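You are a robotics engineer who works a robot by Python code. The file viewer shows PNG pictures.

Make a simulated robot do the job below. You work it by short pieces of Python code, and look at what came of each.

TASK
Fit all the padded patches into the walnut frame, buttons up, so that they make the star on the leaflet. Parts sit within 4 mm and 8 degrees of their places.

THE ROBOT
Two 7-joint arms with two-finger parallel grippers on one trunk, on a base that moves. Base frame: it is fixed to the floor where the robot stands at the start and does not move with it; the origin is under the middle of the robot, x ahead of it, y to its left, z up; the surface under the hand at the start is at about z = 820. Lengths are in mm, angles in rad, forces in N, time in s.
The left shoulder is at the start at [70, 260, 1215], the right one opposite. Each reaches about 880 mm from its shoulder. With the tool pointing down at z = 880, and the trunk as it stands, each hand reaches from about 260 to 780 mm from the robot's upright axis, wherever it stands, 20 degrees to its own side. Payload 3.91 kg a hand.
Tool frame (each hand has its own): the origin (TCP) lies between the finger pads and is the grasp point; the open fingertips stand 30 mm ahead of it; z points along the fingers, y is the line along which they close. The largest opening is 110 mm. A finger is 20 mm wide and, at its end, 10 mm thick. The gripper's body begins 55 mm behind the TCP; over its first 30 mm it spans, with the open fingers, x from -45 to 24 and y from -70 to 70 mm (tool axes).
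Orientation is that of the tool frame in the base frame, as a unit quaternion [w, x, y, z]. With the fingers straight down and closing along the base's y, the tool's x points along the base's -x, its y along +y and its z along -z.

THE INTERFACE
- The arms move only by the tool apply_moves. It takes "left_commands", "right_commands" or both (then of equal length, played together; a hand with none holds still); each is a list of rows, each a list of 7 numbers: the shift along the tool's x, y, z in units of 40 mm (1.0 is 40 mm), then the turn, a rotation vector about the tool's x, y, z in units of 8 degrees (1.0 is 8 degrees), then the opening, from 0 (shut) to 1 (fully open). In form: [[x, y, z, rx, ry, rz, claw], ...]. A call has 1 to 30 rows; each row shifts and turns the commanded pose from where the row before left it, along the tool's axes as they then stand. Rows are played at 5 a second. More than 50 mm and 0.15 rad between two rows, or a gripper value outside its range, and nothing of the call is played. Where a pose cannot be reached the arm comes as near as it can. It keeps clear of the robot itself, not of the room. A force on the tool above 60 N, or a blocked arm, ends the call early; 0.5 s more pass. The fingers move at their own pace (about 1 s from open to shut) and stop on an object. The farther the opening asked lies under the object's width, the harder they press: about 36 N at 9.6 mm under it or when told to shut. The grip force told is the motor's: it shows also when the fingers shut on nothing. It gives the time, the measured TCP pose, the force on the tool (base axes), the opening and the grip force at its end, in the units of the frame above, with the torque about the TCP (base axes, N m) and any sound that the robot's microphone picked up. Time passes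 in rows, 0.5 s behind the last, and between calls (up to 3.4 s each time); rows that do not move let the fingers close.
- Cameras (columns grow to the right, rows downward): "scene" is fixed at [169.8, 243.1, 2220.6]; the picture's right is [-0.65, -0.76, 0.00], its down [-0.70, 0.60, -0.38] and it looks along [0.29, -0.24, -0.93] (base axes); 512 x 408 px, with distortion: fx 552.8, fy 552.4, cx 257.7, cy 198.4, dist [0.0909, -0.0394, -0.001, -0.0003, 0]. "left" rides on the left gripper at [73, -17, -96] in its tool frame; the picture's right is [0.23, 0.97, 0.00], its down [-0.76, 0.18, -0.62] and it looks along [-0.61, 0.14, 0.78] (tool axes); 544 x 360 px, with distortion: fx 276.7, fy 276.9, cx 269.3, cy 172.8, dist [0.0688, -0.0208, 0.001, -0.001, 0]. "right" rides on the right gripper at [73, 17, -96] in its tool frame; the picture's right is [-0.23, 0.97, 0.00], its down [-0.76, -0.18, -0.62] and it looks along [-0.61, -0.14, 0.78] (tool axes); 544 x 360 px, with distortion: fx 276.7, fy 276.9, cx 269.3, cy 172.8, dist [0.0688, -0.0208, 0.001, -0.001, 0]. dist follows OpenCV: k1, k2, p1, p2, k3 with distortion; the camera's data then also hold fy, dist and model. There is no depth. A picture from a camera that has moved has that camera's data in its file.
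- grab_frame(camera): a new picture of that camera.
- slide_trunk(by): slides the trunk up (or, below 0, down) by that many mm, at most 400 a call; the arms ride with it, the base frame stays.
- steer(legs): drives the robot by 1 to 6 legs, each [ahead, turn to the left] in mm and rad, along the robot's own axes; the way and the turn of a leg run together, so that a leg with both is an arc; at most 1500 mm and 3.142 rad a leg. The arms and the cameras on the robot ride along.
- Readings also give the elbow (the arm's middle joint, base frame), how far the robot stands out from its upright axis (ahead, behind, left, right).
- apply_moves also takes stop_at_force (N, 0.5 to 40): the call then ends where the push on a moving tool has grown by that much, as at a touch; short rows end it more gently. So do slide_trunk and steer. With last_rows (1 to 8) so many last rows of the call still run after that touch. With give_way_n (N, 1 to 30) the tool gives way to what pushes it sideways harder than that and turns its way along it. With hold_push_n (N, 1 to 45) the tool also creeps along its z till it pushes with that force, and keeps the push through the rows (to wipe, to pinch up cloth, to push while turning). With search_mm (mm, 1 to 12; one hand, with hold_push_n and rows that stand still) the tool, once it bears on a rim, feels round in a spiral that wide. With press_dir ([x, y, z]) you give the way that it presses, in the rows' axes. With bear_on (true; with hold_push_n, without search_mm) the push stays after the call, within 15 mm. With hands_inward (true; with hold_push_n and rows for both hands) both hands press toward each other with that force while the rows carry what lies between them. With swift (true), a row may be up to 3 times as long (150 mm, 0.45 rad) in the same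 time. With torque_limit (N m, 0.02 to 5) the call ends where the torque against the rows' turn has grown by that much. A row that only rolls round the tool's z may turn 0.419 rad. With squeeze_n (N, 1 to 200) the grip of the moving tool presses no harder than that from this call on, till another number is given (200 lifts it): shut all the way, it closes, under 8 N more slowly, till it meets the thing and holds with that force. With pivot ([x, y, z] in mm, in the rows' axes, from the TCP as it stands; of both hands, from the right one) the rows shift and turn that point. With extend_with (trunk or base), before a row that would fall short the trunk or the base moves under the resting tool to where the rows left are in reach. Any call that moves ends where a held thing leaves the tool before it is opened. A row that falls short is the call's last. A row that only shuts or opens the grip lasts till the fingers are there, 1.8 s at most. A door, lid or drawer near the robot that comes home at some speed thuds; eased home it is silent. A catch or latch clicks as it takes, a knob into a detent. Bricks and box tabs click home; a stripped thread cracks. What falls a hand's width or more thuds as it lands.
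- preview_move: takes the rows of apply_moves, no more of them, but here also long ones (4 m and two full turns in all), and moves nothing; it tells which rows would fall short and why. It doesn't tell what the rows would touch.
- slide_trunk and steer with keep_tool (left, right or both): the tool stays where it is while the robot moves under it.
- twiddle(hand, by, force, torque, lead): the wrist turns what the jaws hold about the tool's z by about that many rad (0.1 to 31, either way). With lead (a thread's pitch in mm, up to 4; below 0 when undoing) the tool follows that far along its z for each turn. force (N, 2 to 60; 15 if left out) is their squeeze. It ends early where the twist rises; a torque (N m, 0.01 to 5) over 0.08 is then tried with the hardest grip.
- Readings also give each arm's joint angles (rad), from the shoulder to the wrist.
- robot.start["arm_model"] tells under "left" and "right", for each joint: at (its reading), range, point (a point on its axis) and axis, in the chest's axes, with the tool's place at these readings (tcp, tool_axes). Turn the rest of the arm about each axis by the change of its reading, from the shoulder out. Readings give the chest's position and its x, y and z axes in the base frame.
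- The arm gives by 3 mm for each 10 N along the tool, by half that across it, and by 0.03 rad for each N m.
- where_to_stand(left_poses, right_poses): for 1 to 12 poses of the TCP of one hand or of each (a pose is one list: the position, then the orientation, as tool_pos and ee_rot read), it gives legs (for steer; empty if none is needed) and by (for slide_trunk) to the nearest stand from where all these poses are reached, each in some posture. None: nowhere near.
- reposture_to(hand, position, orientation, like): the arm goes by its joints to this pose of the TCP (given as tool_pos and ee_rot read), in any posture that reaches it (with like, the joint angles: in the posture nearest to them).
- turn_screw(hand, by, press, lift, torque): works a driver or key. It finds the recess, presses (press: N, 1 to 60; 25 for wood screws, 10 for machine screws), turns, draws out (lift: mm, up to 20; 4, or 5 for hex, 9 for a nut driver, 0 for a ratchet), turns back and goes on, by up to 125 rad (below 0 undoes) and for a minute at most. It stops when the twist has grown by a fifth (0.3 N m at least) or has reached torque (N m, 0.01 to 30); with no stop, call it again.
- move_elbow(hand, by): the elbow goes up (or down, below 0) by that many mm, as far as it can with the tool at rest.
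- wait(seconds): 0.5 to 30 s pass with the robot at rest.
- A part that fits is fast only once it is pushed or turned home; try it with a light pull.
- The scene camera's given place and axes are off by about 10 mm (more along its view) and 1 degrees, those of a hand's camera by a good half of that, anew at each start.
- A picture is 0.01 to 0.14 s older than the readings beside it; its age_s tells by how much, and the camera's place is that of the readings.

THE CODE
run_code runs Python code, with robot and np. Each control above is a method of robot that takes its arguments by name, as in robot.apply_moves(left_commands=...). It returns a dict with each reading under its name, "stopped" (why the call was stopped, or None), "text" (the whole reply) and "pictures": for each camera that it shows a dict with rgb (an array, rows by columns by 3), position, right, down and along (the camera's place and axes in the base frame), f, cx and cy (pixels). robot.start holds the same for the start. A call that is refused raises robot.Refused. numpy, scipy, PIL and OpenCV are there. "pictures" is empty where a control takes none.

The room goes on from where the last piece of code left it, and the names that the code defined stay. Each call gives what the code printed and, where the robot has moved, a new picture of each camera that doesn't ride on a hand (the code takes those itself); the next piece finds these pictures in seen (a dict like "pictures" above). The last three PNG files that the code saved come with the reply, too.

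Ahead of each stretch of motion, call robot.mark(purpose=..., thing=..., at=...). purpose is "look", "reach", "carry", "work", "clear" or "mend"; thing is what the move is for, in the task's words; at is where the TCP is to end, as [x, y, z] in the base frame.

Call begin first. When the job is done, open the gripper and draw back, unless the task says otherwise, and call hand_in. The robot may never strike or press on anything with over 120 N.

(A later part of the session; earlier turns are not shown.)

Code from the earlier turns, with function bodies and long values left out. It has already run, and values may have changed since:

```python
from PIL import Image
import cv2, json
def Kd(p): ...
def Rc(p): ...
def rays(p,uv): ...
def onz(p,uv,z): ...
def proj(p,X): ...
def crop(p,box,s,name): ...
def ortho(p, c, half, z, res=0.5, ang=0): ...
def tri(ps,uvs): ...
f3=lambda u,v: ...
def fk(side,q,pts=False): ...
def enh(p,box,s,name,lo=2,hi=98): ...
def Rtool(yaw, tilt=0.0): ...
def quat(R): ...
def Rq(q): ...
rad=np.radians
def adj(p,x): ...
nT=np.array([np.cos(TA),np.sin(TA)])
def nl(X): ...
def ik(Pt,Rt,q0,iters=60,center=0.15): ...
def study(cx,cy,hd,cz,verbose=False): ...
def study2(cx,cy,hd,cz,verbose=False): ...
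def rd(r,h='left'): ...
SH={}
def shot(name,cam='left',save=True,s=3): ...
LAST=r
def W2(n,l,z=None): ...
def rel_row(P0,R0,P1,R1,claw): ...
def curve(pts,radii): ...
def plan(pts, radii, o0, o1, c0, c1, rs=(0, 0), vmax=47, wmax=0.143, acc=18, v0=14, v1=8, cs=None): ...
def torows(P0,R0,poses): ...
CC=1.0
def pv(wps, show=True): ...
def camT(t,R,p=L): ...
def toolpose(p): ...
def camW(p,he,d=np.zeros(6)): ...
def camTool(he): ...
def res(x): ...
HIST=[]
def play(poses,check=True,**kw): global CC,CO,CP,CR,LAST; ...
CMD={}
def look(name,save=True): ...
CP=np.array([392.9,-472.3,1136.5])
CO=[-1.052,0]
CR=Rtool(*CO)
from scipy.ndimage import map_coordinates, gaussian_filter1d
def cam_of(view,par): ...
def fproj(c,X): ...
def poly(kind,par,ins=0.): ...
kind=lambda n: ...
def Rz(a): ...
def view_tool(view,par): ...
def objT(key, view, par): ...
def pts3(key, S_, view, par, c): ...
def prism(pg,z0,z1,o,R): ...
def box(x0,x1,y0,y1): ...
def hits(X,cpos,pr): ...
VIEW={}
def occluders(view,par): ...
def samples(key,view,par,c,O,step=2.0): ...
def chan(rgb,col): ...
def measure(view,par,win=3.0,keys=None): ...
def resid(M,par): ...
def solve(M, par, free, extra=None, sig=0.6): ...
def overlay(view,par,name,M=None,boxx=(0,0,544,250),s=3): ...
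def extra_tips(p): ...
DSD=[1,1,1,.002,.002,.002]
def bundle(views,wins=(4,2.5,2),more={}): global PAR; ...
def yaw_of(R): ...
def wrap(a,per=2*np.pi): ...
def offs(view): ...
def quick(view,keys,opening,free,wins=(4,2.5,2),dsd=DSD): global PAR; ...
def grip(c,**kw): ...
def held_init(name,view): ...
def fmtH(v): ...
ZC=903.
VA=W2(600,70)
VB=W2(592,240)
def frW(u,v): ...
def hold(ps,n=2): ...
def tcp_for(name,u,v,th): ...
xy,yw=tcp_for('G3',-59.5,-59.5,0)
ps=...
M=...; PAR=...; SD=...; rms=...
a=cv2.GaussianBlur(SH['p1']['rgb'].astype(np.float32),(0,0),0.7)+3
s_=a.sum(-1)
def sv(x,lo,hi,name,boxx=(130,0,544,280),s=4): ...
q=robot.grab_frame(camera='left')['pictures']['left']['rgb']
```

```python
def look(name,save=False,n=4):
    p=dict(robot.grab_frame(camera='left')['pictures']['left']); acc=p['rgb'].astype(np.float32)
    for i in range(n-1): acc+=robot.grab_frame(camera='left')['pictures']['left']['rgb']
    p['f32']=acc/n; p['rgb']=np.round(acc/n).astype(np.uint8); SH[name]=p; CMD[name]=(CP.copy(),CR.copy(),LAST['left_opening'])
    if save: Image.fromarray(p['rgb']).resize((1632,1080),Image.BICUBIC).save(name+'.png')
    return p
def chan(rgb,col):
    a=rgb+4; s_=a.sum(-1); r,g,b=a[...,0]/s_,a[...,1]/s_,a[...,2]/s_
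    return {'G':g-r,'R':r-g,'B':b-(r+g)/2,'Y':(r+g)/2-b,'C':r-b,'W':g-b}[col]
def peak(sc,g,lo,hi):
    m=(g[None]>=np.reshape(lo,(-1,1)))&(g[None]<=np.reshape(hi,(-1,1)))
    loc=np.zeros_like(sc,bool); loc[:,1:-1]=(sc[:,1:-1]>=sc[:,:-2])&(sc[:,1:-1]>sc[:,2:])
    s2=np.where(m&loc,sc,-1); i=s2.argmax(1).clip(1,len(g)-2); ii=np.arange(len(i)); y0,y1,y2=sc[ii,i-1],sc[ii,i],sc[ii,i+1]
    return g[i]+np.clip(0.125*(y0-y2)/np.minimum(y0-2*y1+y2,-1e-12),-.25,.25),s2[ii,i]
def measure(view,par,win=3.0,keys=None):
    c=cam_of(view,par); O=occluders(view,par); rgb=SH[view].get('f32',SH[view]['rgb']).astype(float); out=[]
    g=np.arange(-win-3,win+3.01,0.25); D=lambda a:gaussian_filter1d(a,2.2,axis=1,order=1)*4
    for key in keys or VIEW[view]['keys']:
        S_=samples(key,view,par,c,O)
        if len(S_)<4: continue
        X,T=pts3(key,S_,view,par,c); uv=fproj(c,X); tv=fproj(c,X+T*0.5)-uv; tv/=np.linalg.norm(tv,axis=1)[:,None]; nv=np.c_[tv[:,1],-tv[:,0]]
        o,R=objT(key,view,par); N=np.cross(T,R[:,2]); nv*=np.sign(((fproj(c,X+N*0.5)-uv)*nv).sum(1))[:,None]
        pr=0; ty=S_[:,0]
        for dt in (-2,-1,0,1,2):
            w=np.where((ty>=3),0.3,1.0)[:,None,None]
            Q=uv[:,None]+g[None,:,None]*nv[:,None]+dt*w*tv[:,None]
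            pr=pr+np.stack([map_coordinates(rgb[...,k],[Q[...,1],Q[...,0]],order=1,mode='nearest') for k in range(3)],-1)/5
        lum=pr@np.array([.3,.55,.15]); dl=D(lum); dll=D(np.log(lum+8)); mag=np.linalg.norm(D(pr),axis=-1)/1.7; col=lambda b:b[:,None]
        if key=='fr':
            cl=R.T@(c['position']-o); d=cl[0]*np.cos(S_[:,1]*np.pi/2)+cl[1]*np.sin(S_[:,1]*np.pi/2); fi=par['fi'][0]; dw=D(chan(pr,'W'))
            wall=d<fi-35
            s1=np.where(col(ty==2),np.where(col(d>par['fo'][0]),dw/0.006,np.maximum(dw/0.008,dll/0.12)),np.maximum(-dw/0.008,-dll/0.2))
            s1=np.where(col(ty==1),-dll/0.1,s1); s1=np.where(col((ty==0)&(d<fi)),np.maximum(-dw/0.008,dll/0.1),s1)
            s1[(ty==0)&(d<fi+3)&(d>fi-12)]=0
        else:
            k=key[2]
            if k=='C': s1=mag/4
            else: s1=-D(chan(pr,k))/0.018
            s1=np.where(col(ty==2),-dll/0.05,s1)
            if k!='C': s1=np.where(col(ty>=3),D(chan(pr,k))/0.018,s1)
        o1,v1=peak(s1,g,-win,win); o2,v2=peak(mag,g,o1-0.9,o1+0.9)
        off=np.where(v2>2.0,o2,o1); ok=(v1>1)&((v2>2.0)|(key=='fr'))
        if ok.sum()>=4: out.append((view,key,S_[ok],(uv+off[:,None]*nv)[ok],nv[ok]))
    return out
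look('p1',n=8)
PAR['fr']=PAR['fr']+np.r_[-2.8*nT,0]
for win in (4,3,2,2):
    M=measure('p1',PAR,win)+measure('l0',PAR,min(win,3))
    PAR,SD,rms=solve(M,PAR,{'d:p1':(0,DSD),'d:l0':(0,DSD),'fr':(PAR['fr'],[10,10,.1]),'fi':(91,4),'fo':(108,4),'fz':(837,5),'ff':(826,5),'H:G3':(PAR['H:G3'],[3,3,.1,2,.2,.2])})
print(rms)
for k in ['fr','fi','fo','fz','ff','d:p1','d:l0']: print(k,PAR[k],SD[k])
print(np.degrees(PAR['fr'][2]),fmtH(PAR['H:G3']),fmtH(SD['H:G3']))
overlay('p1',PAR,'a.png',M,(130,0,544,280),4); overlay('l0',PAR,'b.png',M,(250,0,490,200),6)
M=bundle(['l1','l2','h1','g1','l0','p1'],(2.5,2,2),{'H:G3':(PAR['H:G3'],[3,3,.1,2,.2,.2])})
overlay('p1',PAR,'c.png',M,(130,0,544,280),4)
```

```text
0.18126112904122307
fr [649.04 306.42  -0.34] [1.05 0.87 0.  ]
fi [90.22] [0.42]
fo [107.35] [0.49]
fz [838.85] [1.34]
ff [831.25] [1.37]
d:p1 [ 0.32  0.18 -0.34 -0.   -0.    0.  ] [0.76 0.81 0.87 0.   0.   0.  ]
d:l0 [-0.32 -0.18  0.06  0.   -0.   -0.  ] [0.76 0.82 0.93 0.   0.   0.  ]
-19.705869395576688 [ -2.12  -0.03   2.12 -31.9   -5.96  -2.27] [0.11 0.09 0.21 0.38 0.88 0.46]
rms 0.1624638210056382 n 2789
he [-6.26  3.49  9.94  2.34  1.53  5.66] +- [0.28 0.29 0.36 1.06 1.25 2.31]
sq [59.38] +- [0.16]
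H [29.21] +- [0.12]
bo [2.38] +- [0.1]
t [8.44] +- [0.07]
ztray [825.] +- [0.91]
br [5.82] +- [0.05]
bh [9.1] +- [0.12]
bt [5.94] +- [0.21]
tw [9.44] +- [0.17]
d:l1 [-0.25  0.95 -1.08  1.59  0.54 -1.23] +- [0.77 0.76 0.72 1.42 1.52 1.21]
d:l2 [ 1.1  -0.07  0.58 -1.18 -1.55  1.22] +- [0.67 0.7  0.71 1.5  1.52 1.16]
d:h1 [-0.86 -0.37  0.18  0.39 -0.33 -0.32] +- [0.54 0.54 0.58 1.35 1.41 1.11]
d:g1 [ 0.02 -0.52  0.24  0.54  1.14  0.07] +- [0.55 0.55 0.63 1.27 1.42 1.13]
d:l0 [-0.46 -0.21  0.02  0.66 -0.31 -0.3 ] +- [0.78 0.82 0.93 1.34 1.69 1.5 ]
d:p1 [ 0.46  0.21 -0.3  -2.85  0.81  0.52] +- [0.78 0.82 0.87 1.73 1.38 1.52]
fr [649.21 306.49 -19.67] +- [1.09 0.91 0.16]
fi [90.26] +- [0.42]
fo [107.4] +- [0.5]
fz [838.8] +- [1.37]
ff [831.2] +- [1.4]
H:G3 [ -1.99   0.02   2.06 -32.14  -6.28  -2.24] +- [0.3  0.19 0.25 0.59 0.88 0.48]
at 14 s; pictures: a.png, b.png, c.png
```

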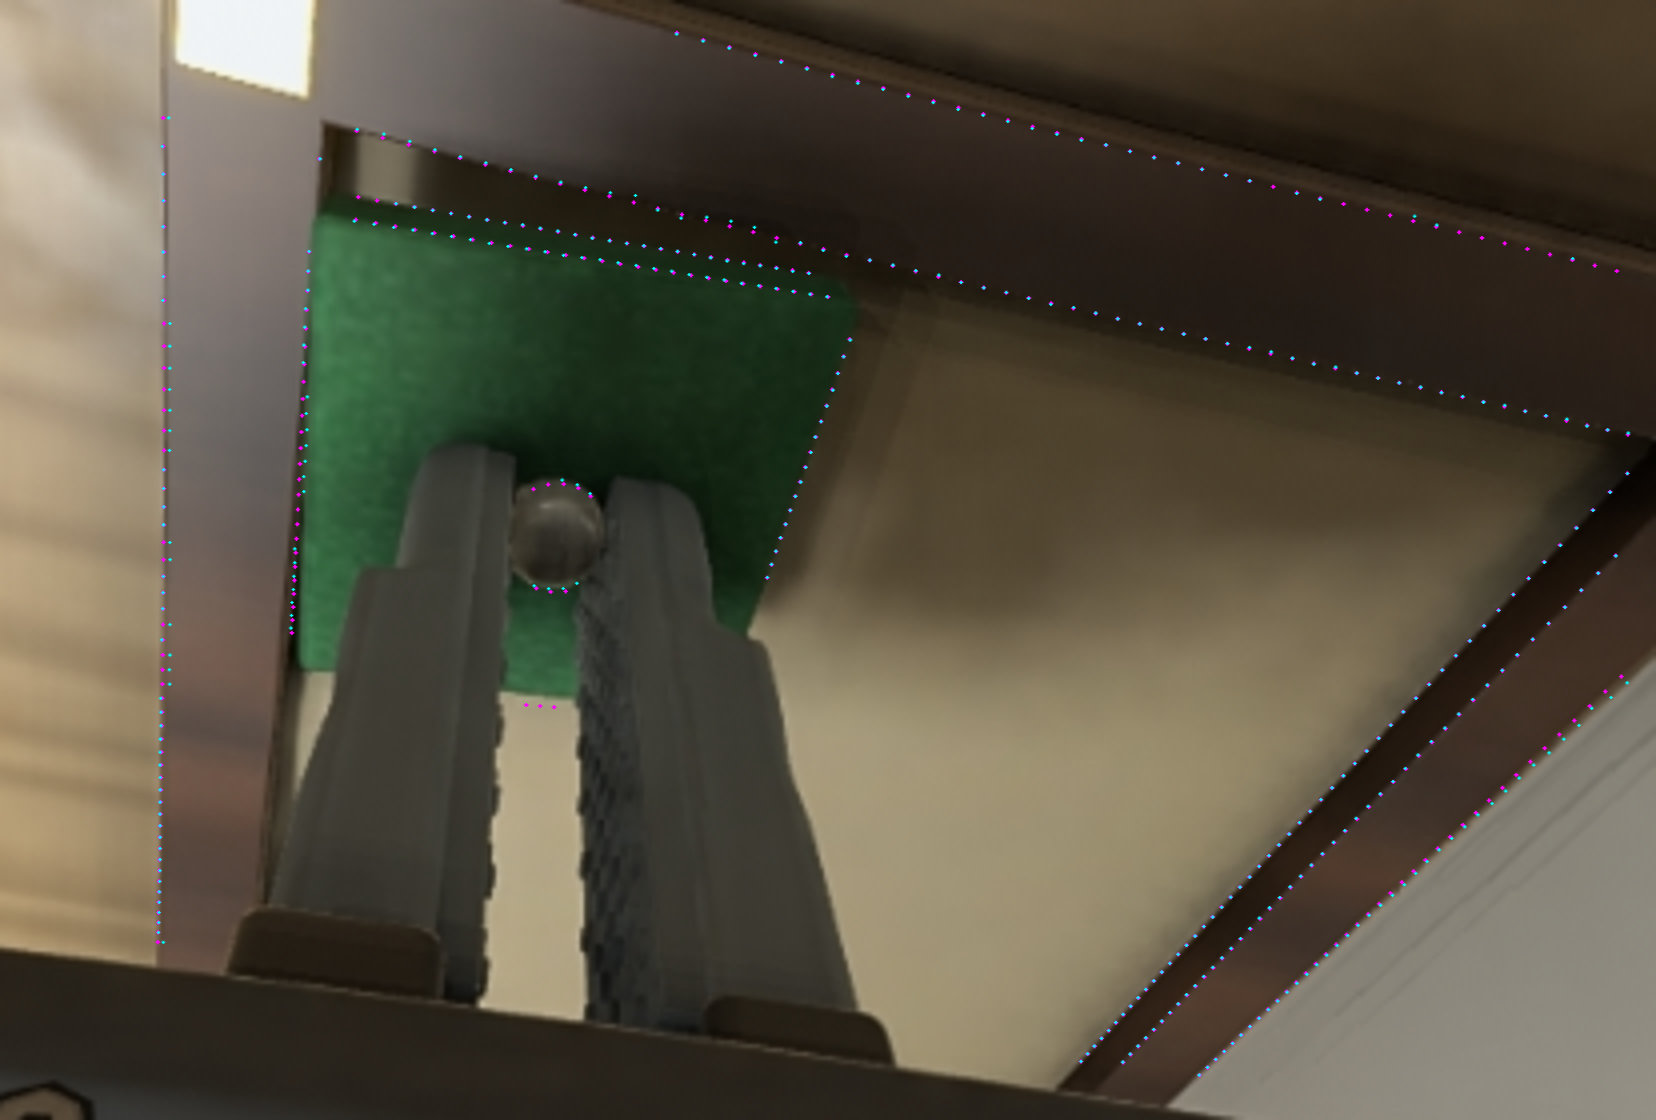

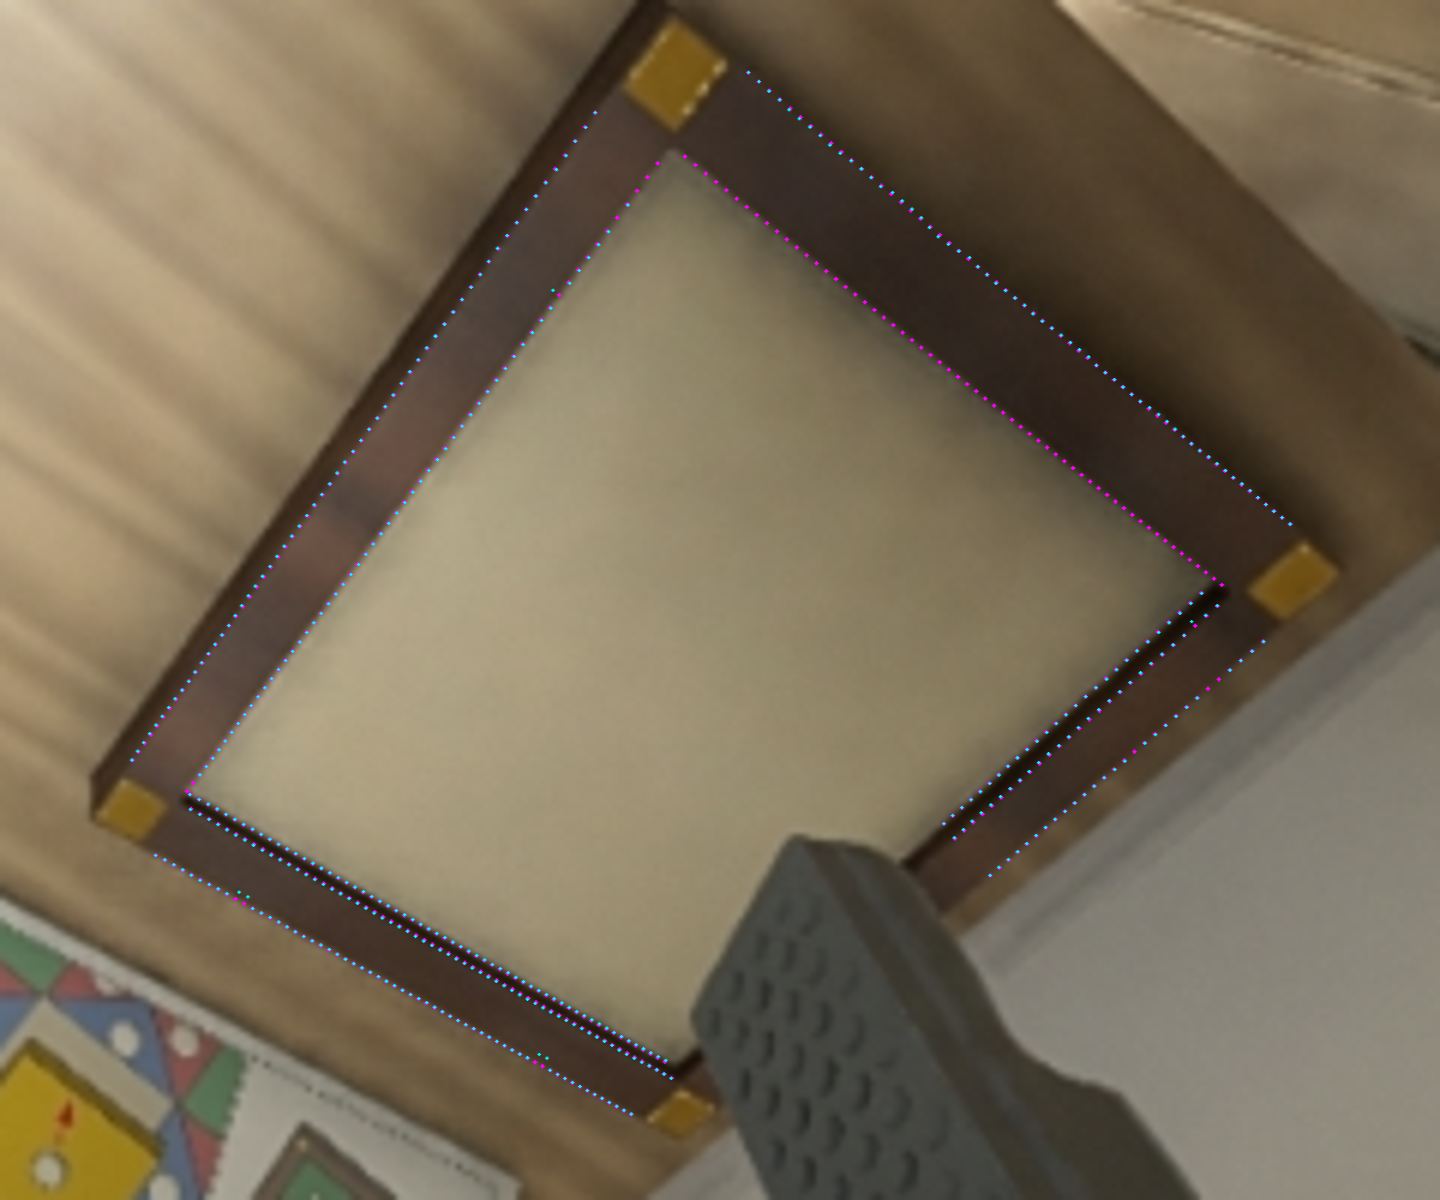

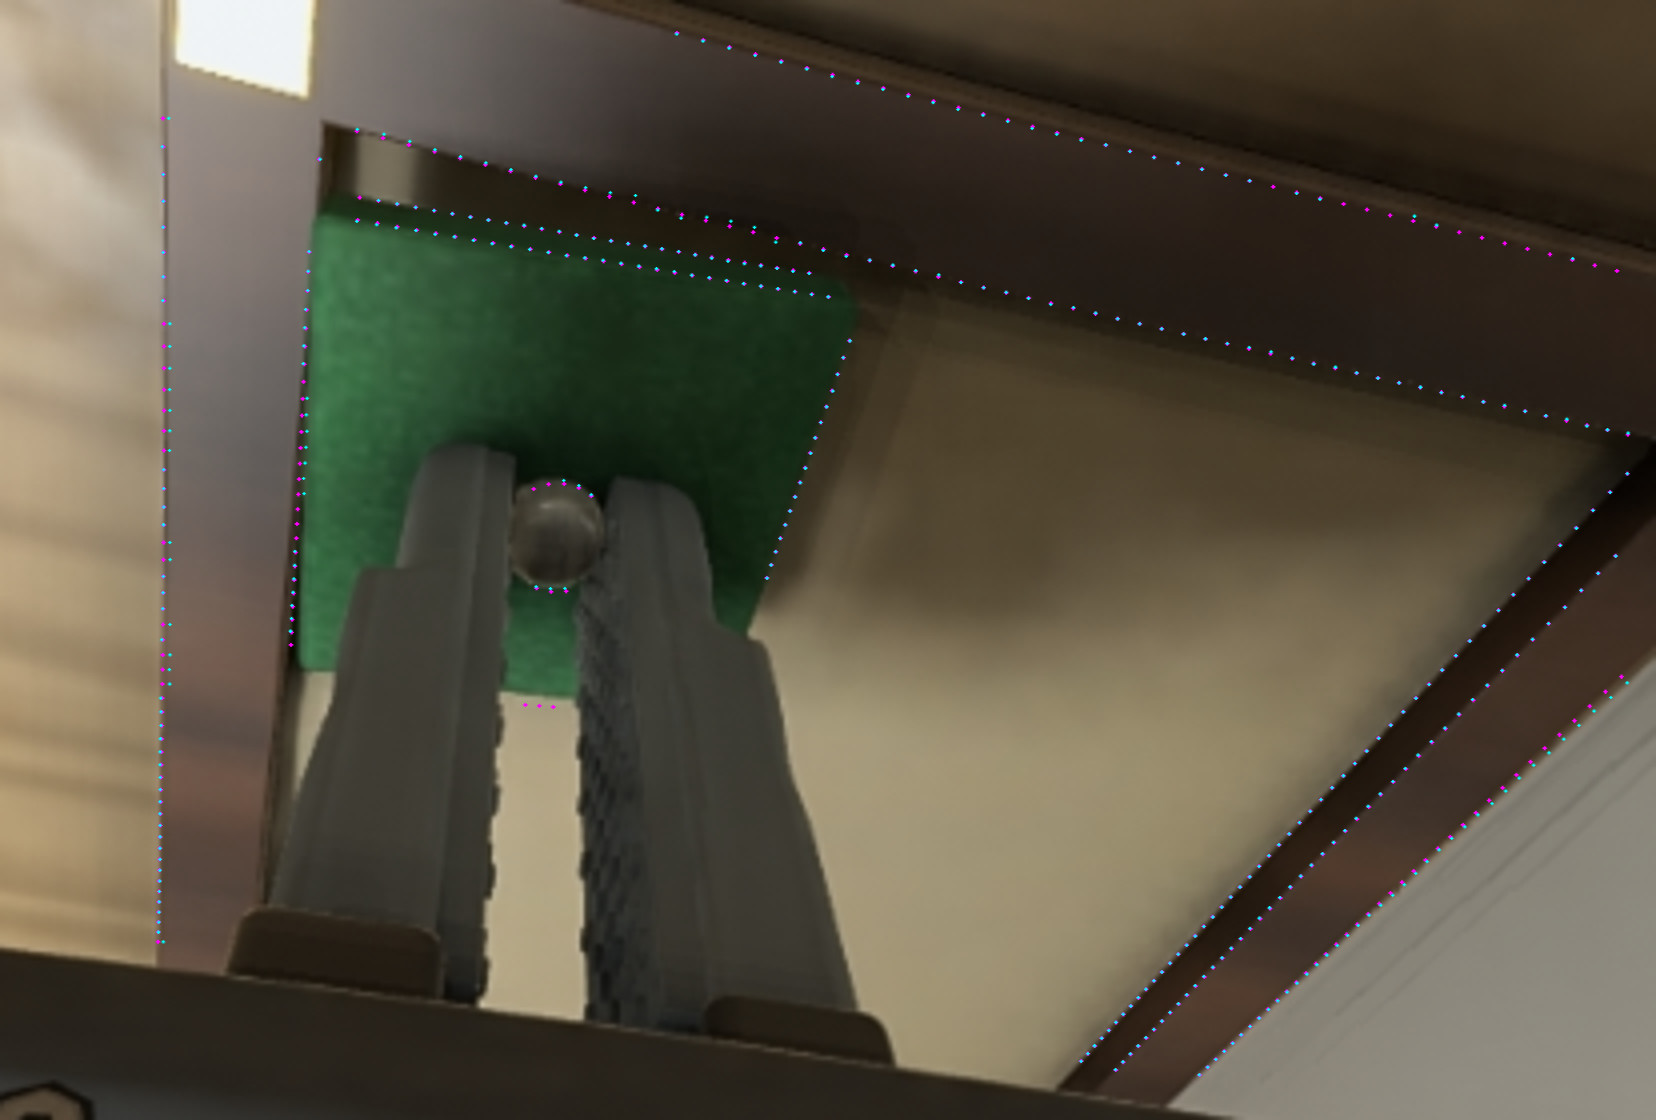

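```python
FM=np.zeros((360*4,544*4),np.uint8)
for pg in ([(515,455),(470,443),(430,452),(410,490),(398,568),(362,572),(335,710),(270,905),(240,915),(228,975),(485,1005),(487,880),(503,700),(510,590),(512,500)],
           [(610,480),(650,480),(690,495),(705,530),(715,615),(740,635),(765,645),(795,790),(857,1010),(885,1020),(890,1060),(595,1020),(585,850),(578,620),(604,530)]):
    cv2.fillPoly(FM,[np.array(pg,np.int32)+[520,0]],255)
FD=cv2.distanceTransform(255-FM,cv2.DIST_L2,5)/4
_occ=occluders
def occluders(view,par):
    O=_occ(view,par)
    return [o for o in O if o[0]!='f'] if VIEW[view]['open']<13 else O
def samples(key,view,par,c,O,step=1.5):
    o,R=objT(key,view,par); cl=R.T@(c['position']-o); S_=[]
    if key=='fr':
        for e in range(4):
            a=e*np.pi/2; d=cl[0]*np.cos(a)+cl[1]*np.sin(a)
            for f in np.linspace(0.02,0.98,60):
                S_.append((0,e,f)); S_.append((2,e,f))
                if d<par['fi'][0]-35: S_.append((1,e,f))
    else:
        pg=poly(kind(key[2:]),par); n=len(pg); dist=np.linalg.norm(cl)
        for e in range(n):
            A,B=pg[e],pg[(e+1)%n]; Ln=np.linalg.norm(B-A); T=(B-A)/Ln; N=np.array([T[1],-T[0]]); d=(cl[:2]-A)@N
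            wpx=d*par['t'][0]/dist*c['f']/dist
            for u in np.arange(2.5,Ln-2.4,max(step,dist/c['f']*2.5)):
                if d<=0: S_.append((0,e,u/Ln))
                else:
                    S_.append((1,e,u/Ln))
                    if wpx>3.2: S_.append((2,e,u/Ln))
        for f in np.arange(24)/24:
            d=cl[0]*np.cos(2*np.pi*f)+cl[1]*np.sin(2*np.pi*f)-par['br'][0]
            if key[2]!='C' or dist<220: S_.append((3 if d<0 else 4,0,f))
    S_=np.array(S_,float); X,T=pts3(key,S_,view,par,c)
    ok=((X-c['position'])@c['along']>0.55*np.linalg.norm(X-c['position'],axis=1)); uv=fproj(c,X)
    ok&=(uv[:,0]>6)&(uv[:,0]<537)&(uv[:,1]>6)&(uv[:,1]<216+uv[:,0]*0.125)
    if VIEW[view]['open']<13:
        iu=np.clip(np.nan_to_num(uv*4+1.5),0,[2175,1439]).astype(int); ok&=FD[iu[:,1],iu[:,0]]>np.where(S_[:,0]>=3,2.0,3.0)
    for nme,pr in O:
        if nme==key: continue
        h=hits(X,c['position'],pr)
        if nme==key+'b': h&=S_[:,0]<3
        ok&=~h
    return S_[ok]
def lchan(a,col):
    r,g,b=a[...,0],a[...,1],a[...,2]
    return {'G':g-r,'R':r-g,'B':b-(r+g)/2,'Y':(r+g)/2-b,'C':(r+g+b)/3}[col]
def measure(view,par,win=3.0,keys=None):
    c=cam_of(view,par); O=occluders(view,par); rgb=SH[view].get('f32',SH[view]['rgb']).astype(float); out=[]
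    g=np.arange(-win-3,win+3.01,0.25); D=lambda a:gaussian_filter1d(a,2.2,axis=1,order=1)*4
    for key in keys or VIEW[view]['keys']:
        S_=samples(key,view,par,c,O)
        if len(S_)<4: continue
        X,T=pts3(key,S_,view,par,c); uv=fproj(c,X); tv=fproj(c,X+T*0.5)-uv; tv/=np.linalg.norm(tv,axis=1)[:,None]; nv=np.c_[tv[:,1],-tv[:,0]]
        o,R=objT(key,view,par); N=np.cross(T,R[:,2]); nv*=np.sign(((fproj(c,X+N*0.5)-uv)*nv).sum(1))[:,None]
        pr=0; ty=S_[:,0]
        for dt in (-2,-1,0,1,2):
            w=np.where((ty>=3),0.3,1.0 if key=='fr' else 0.7)[:,None,None]
            Q=uv[:,None]+g[None,:,None]*nv[:,None]+dt*w*tv[:,None]
            pr=pr+np.stack([map_coordinates(rgb[...,k],[Q[...,1],Q[...,0]],order=1,mode='nearest') for k in range(3)],-1)/5
        lum=pr@np.array([.3,.55,.15]); dl=D(lum); dll=D(np.log(lum+8)); mag=np.linalg.norm(D(pr),axis=-1)/1.7; col=lambda b:b[:,None]
        if key=='fr':
            cl=R.T@(c['position']-o); d=cl[0]*np.cos(S_[:,1]*np.pi/2)+cl[1]*np.sin(S_[:,1]*np.pi/2); fi=par['fi'][0]; dw=D(chan(pr,'W'))
            s1=np.where(col(ty==2),np.where(col(d>par['fo'][0]),dw/0.006,np.maximum(dw/0.012,dll/0.1)),np.maximum(-dw/0.008,-dll/0.2))
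            s1=np.where(col(ty==1),-dll/0.1,s1); s1=np.where(col((ty==0)&(d<fi)),np.maximum(-dw/0.008,dll/0.1),s1)
            s1[(ty==0)&(d<fi)&(d>fi-20)]=0
        else:
            k=key[2]
            if k=='C':
                s1=np.where(col(ty==0),-dll/0.03,np.where(col(ty==1),np.abs(dll)/0.04,np.where(col(ty==2),-dll/0.04,mag/3)))
            else:
                dc=D(chan(pr,k)); s1=np.where(col(ty==0),-D(lchan(pr,k))/3,-dc/0.018)
                s1=np.where(col(ty==2),-dll/0.05,s1); s1=np.where(col(ty>=3),dc/0.018,s1)
        o1,v1=peak(s1,g,-win,win); o2,v2=peak(mag,g,o1-0.9,o1+0.9)
        off=np.where(v2>2.0,o2,o1); ok=(v1>1)&((v2>2.0)|(key=='fr'))
        if ok.sum()>=4: out.append((view,key,S_[ok],(uv+off[:,None]*nv)[ok],nv[ok]))
    return out
for v in ('g2','p1'):
    PAR['H:G3']=np.array([-1.8,0,rad(1.5),-33.3,0,0])
    for win in (5,3,2,2):
        M=measure(v,PAR,win,['H:G3']); PAR,SD,rms=solve(M,PAR,{'H:G3':(PAR['H:G3']*[1,1,1,1,0,0],[3,3,.1,2,.2,.2])})
    print(v,rms,fmtH(PAR['H:G3']),fmtH(SD['H:G3']))
    overlay(v,PAR,v+'.png',M,(190,30,360,190),8)
```

```text
g2 0.21326120992743253 [ -1.22   0.44  -0.28 -33.85  -1.34  -0.72] [0.07 0.08 0.17 0.2  0.6  0.28]
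p1 0.22360963529931888 [ -1.41   0.2    2.8  -34.36  -3.51  -1.03] [0.07 0.07 0.15 0.19 0.59 0.28]
at 14 s; pictures: g2.png, p1.png
```

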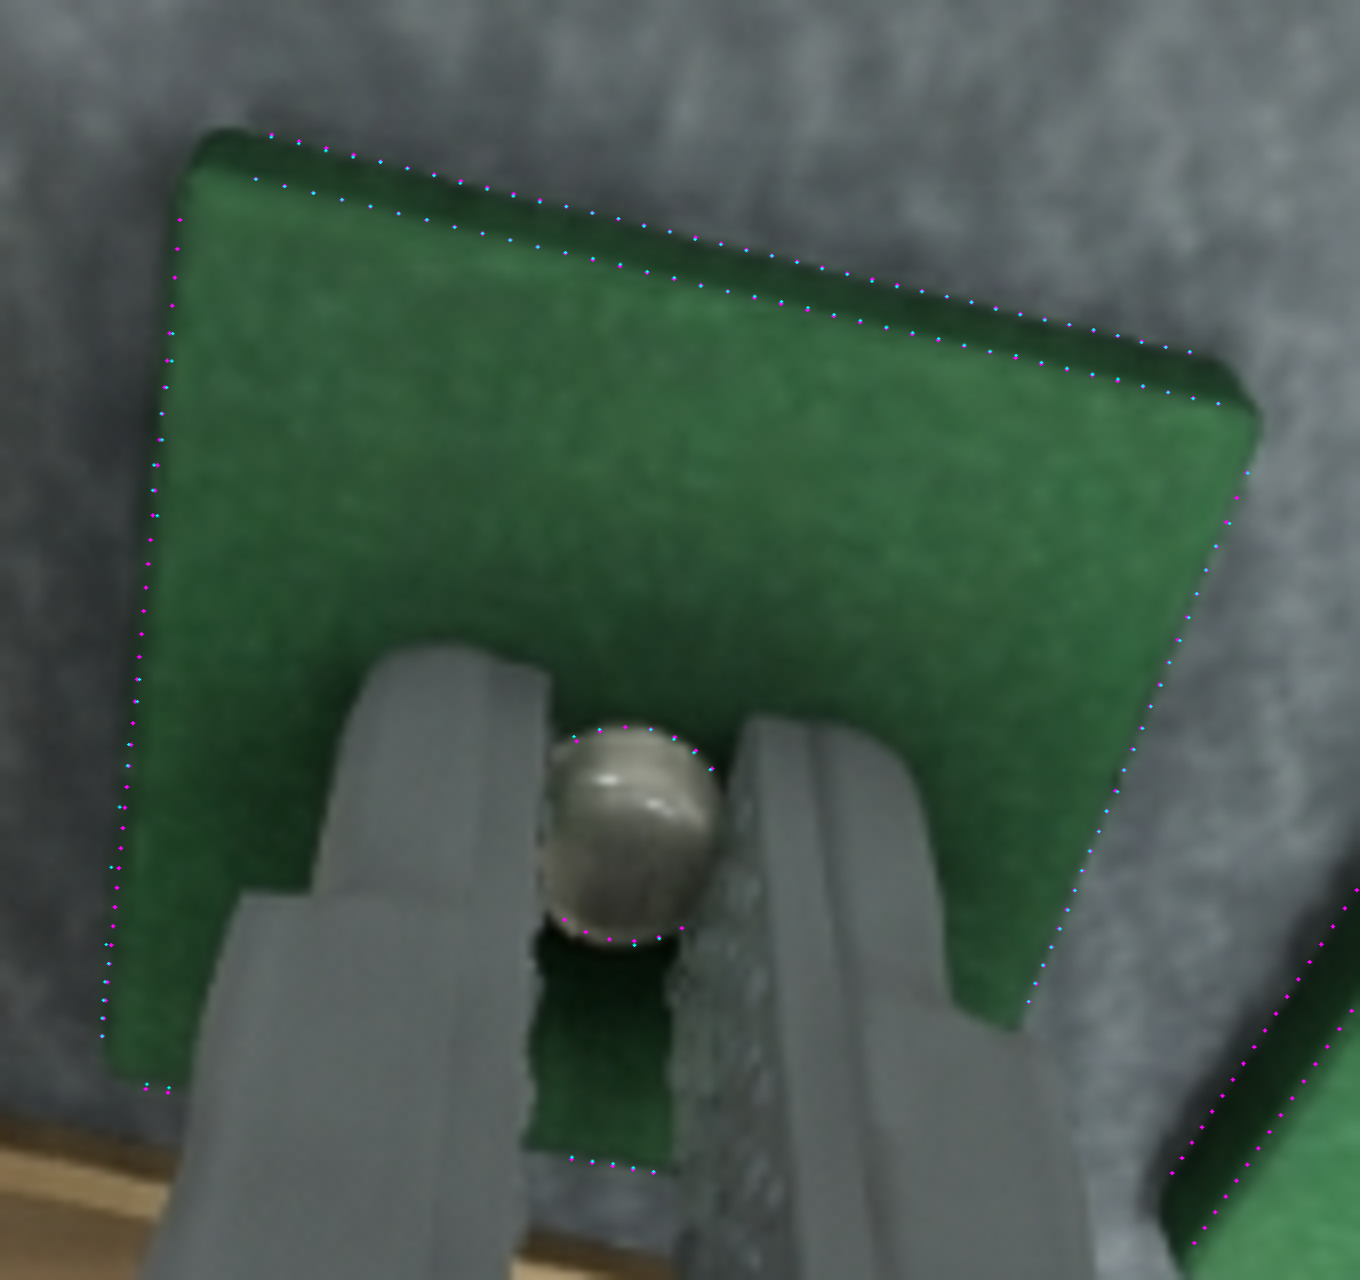

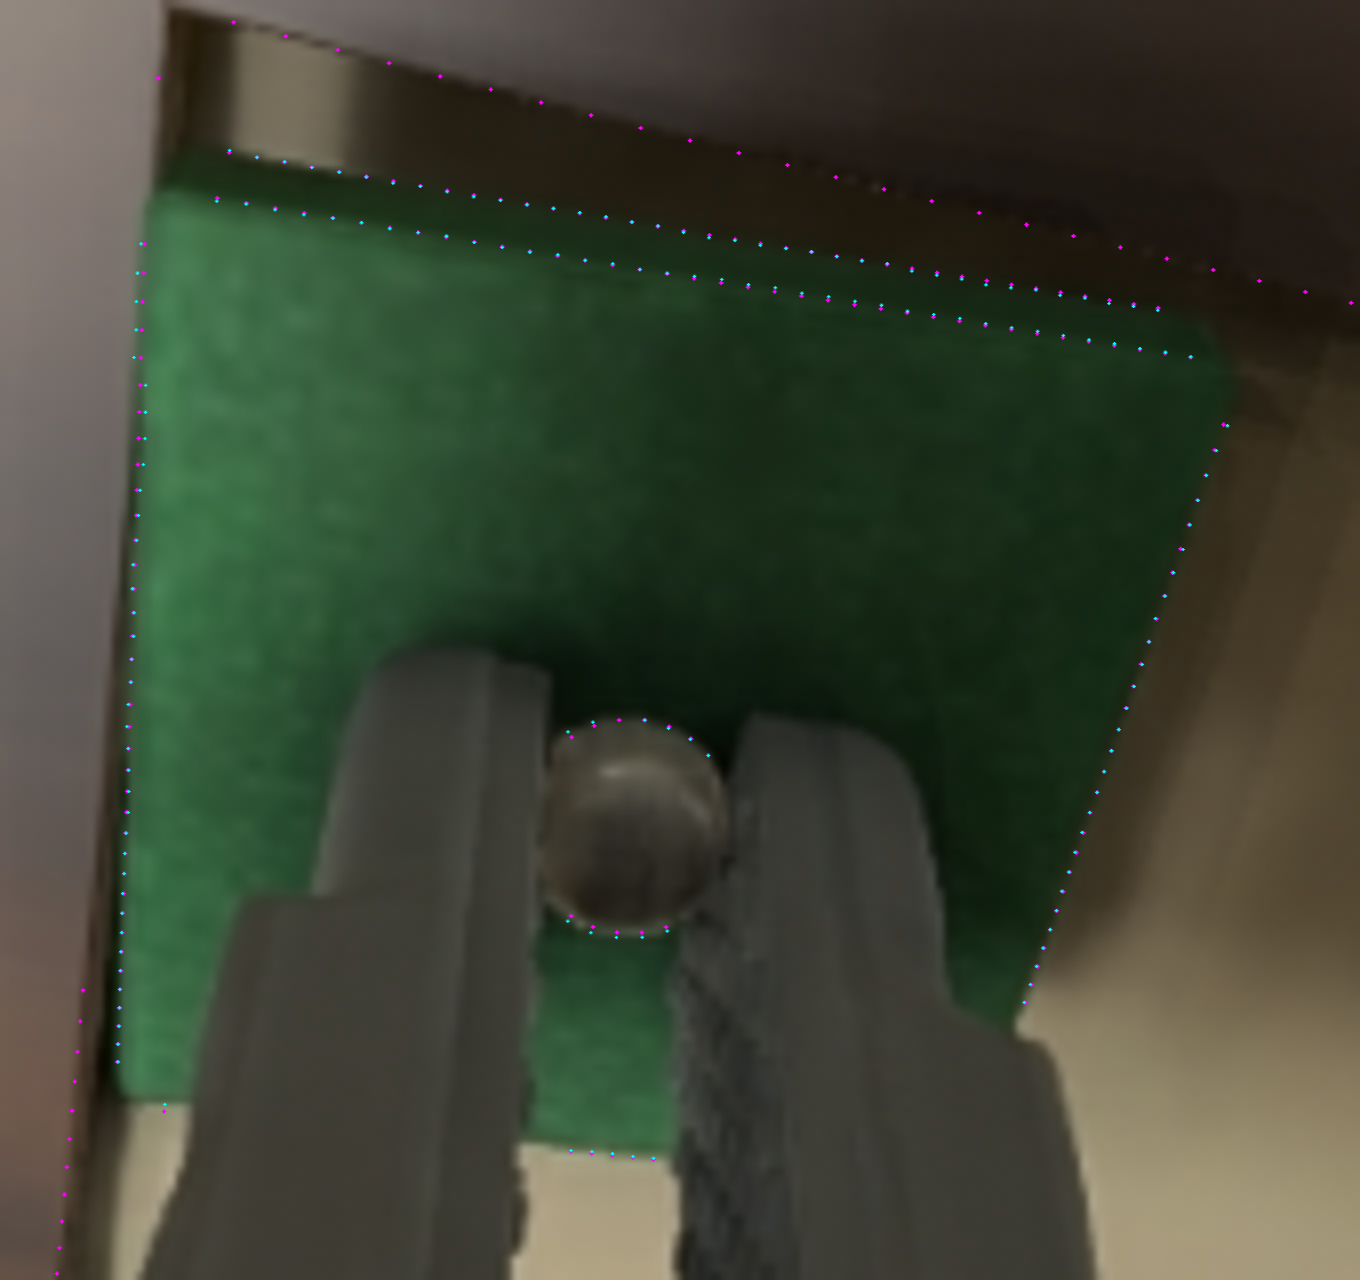

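```python
HSD=[3,3,.1,1.5,.04,.04]
def held_in_frame(name,view):
    # button head centre (u,v), heading, height of the underside above the floor, tilt - all in frame coordinates
    o,R=objT('H:'+name,view,PAR); f=PAR['fr']; hd=o+R@[0,0,PAR['t'][0]+6]
    uv=(Rz(f[2]).T@(hd-[f[0],f[1],0]))[:2]; th=np.arctan2(R[1,0],R[0,0])-f[2]
    pg=poly(kind(name),PAR); zc=(np.c_[pg,np.zeros(len(pg))]@R.T+o)[:,2]-PAR['ff'][0]
    return uv,wrap(th),o[2]-PAR['ff'][0],zc
def cmd_for(name,view,u,v,th,h):
    # commanded pose that brings the held patch (seen in view) to (u,v,th), underside h above the floor
    uv,t0,h0,_=held_in_frame(name,view); f=PAR['fr']; P_,R_=view_tool(view,PAR); o,R=objT('H:'+name,view,PAR); hd=o+R@[0,0,PAR['t'][0]+6]
    dth=wrap(th-t0); off=Rz(dth)@(hd-P_); want=np.r_[frW(u,v),hd[2]+h-h0]-off
    return CMD[view][0]+(want-P_), yaw_of(CMD[view][1])+dth
def go_rel(pts,radii,yaw,c,nh=2,**kw):
    yaw=CO[0]+wrap(yaw-CO[0]); pk={k:kw.pop(k) for k in list(kw) if k in('rs','vmax','acc','v0','v1','cs')}
    return play(hold(plan([CP]+list(pts),radii,CO,[yaw,CO[1]],CC,c,**pk),nh),**kw)
def see_held(view,name,others,wins=(4,3,2,2),save='a.png',ffree=False):
    global PAR
    look(view); VIEW[view]=dict(keys=['fr','H:'+name]+['F:'+k for k in others],open=11.5); PAR['d:'+view]=np.zeros(6)
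    h0=PAR['H:'+name].copy()
    for win in wins:
        M=measure(view,PAR,win); PAR,SD,rms=solve(M,PAR,{'d:'+view:(0,DSD),'H:'+name:(h0,HSD)})
    uv,th,h,zc=held_in_frame(name,view)
    print(view,'rms %.2f'%rms,'H',fmtH(PAR['H:'+name]),'| in frame',uv,'th %.2f'%np.degrees(th),'h %.2f'%h,zc,'| d',PAR['d:'+view]*[1,1,1,1e3,1e3,1e3],'offs',offs(view)[0])
    if save: overlay(view,PAR,save,M,(0,0,544,280),3)
    return M
print(held_in_frame('G3','p1'))
P1,y1=cmd_for('G3','p1',-59.0,-59.0,0,11.5)
r=go_rel([P1],[],y1,0,v0=5,v1=4,acc=6)
M=see_held('p2','G3',[])
```

```text
(array([-58.72, -56.11]), np.float64(0.053388943441570635), np.float64(16.685343628987425), array([15.11, 14.12, 18.26, 19.25]))
t 15.4 rows 4 stop None cmd [573.45 268.75 886.81] err [ 0.35  1.95 -1.51] rot_err(mrad) [-2.35 -1.58  0.68] F [0.3, 0.4, 0.5] open 10.5 grip 17.2 q [1.33, 2.351, -1.869, 1.93, -1.072, 0.002, 1.791]
p2 rms 0.20 H [ -1.38   0.05   3.01 -34.4   -2.61  -0.98] | in frame [-59.88 -59.89] th 0.72 h 12.57 [11.53 10.57 13.62 14.58] | d [-0.98 -0.96  1.62 -2.74 -0.28 -0.22] offs [ 0.47  0.8  -0.22]
at 15 s; pictures: scene, a.png
```

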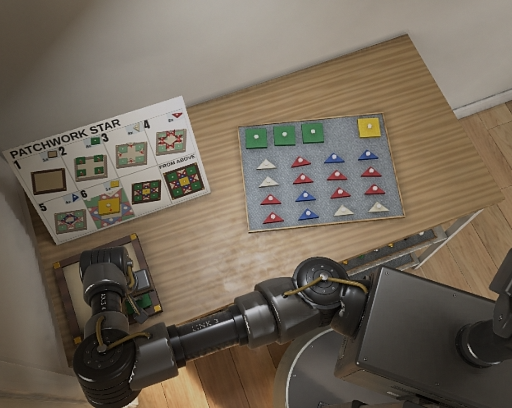

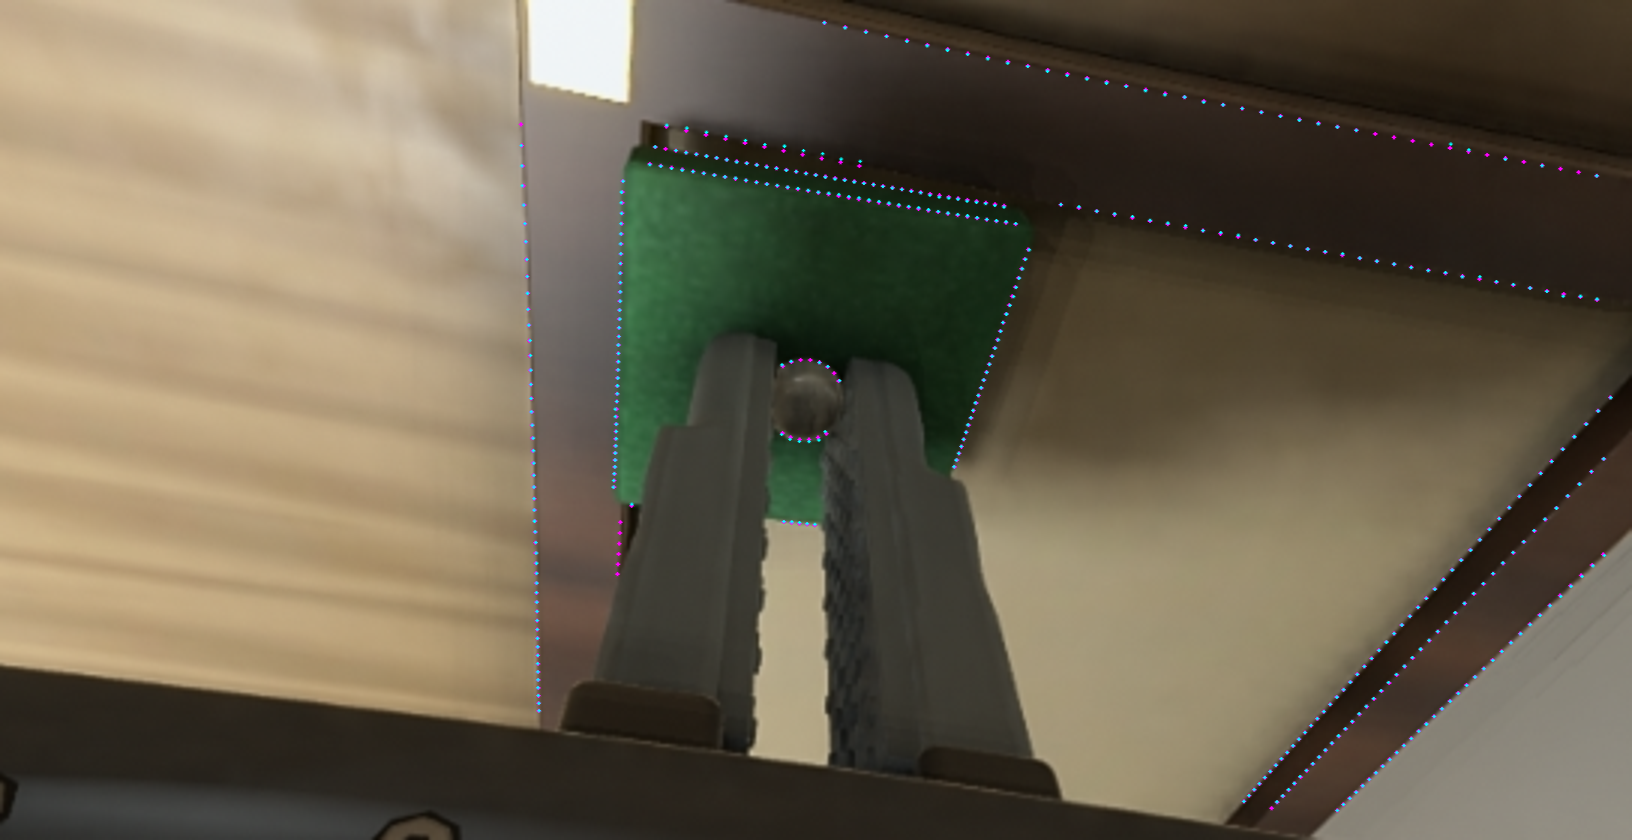

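```python
P1,y1=cmd_for('G3','p2',-59.0,-59.0,0,2.5)
r=go_rel([np.r_[P1[:2],CP[2]-2],P1],[1.5],y1,0,v0=3,v1=3,acc=4,rs=(0,7),stop_at_force=5)
M=see_held('p3','G3',[])
```

```text
t 16.6 rows 5 stop stopped in row 4 (left hand): the force on the tool changed by as much as was asked; the commanded pose now lies on the row's line, as far along as the tool got cmd [574.57 269.28 876.74] err [0.23 1.82 3.66] rot_err(mrad) [-3.92  0.79  3.02] F [0.3, -0.7, 0.9] open 10.5 grip 17.2 q [1.339, 2.342, -1.888, 1.918, -1.058, -0.002, 1.772]
p3 rms 0.20 H [ -1.42   0.02   3.04 -34.28  -3.11  -0.67] | in frame [-58.46 -59.23] th -0.04 h 7.00 [5.46 4.84 8.54 9.16] | d [-0.32 -0.45  0.69 -3.11  0.26  1.49] offs [0.92 0.44 4.16]
at 17 s; pictures: scene, a.png
```

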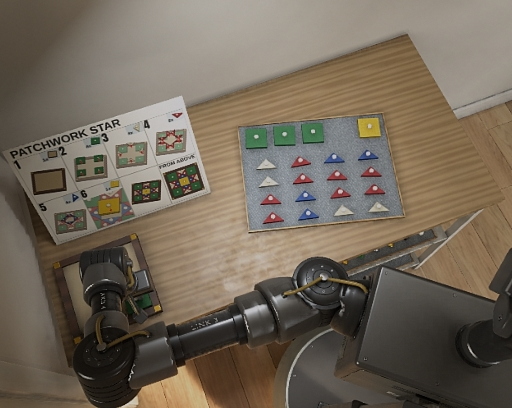

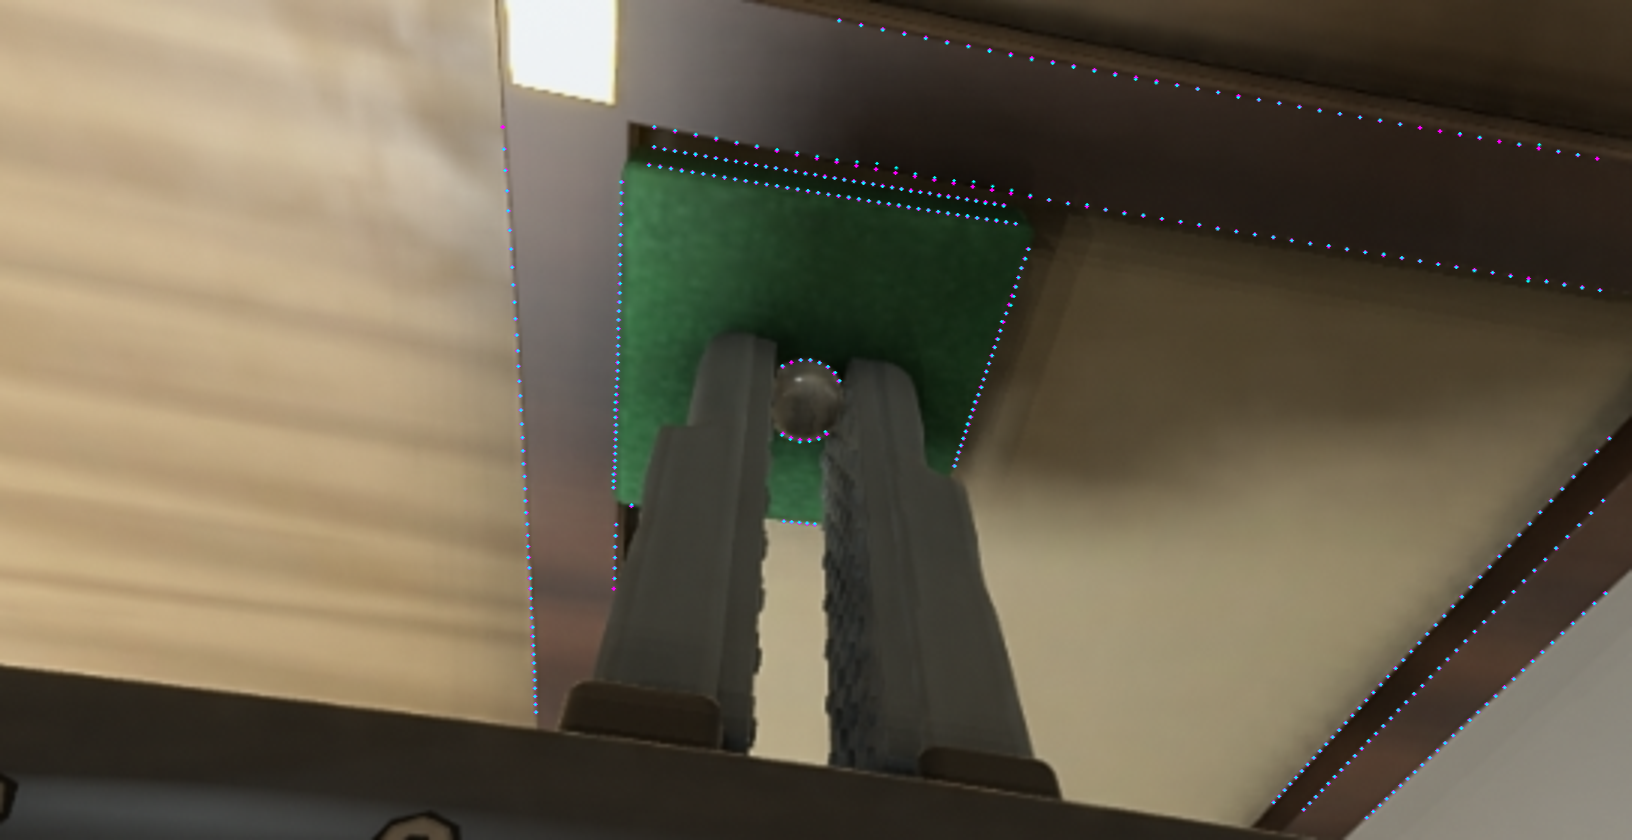

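```python
print(LAST['text'])
for h in HIST: print(h[2]['left_contact_force'],h[2]['left_torque'])
enh(SH['p3'],(190,30,370,215),8,'a.png',0,97)
enh(SH['g1'],(200,90,340,190),10,'b.png',0,90)
```

```text
time_s: 16.6
left_tool_pos: [574.8, 271.1, 880.4]
left_ee_rot: [0.0, 0.197, 0.98, -0.002]
left_contact_force: [0.3, -0.7, 0.9]
left_torque: [0.0, -0.01, 0.02]
left_opening: 10.5
left_gripper_force: 17.2
left_joint angles: [1.339, 2.342, -1.888, 1.918, -1.058, -0.002, 1.772]
left_elbow: [393.1, 360.5, 1260.8]
right_tool_pos: [-136.5, -679.0, 1169.7]
right_ee_rot: [0.0, 0.501, 0.865, 0.0]
right_contact_force: [-0.1, 0.5, -0.8]
right_torque: [-0.01, -0.01, -0.01]
right_opening: 110.0
right_gripper_force: 0.1
right_joint angles: [-0.449, 2.498, 0.401, 1.826, -1.073, 0.709, 2.419]
right_elbow: [-307.7, -498.7, 1483.2]
left joints allow a turn about the tool's z of: [4.887, -1.222]
trunk travel left (down, up): [-726.0, 214.0]
robot x, y, heading: [-4.5, -58.5, -1.05]
stands out: [528.0, 284.0, 727.0, 559.0]
chest position: [-5.0, -59.1, 1216.0]
chest axes: [[0.4951, -0.8688, 0.0], [0.8688, 0.4951, 0.0], [0.0001, 0.0, 1.0]]
stopped in row 4 (left hand): the force on the tool changed by as much as was asked; the commanded pose now lies on the row's line, as far along as the tool got
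[0.2, -0.2, 0.1] [0.03, 0.01, -0.04]
[-1.2, -0.5, 2.9] [-0.04, 0.07, 0.01]
[0.2, 0.7, 3.0] [0.03, -0.02, -0.01]
[-0.4, 0.5, 0.4] [0.0, 0.01, 0.0]
[0.3, 0.4, 0.5] [0.01, 0.01, 0.02]
[0.3, -0.7, 0.9] [0.0, -0.01, 0.02]
at 17 s; pictures: a.png, b.png
```

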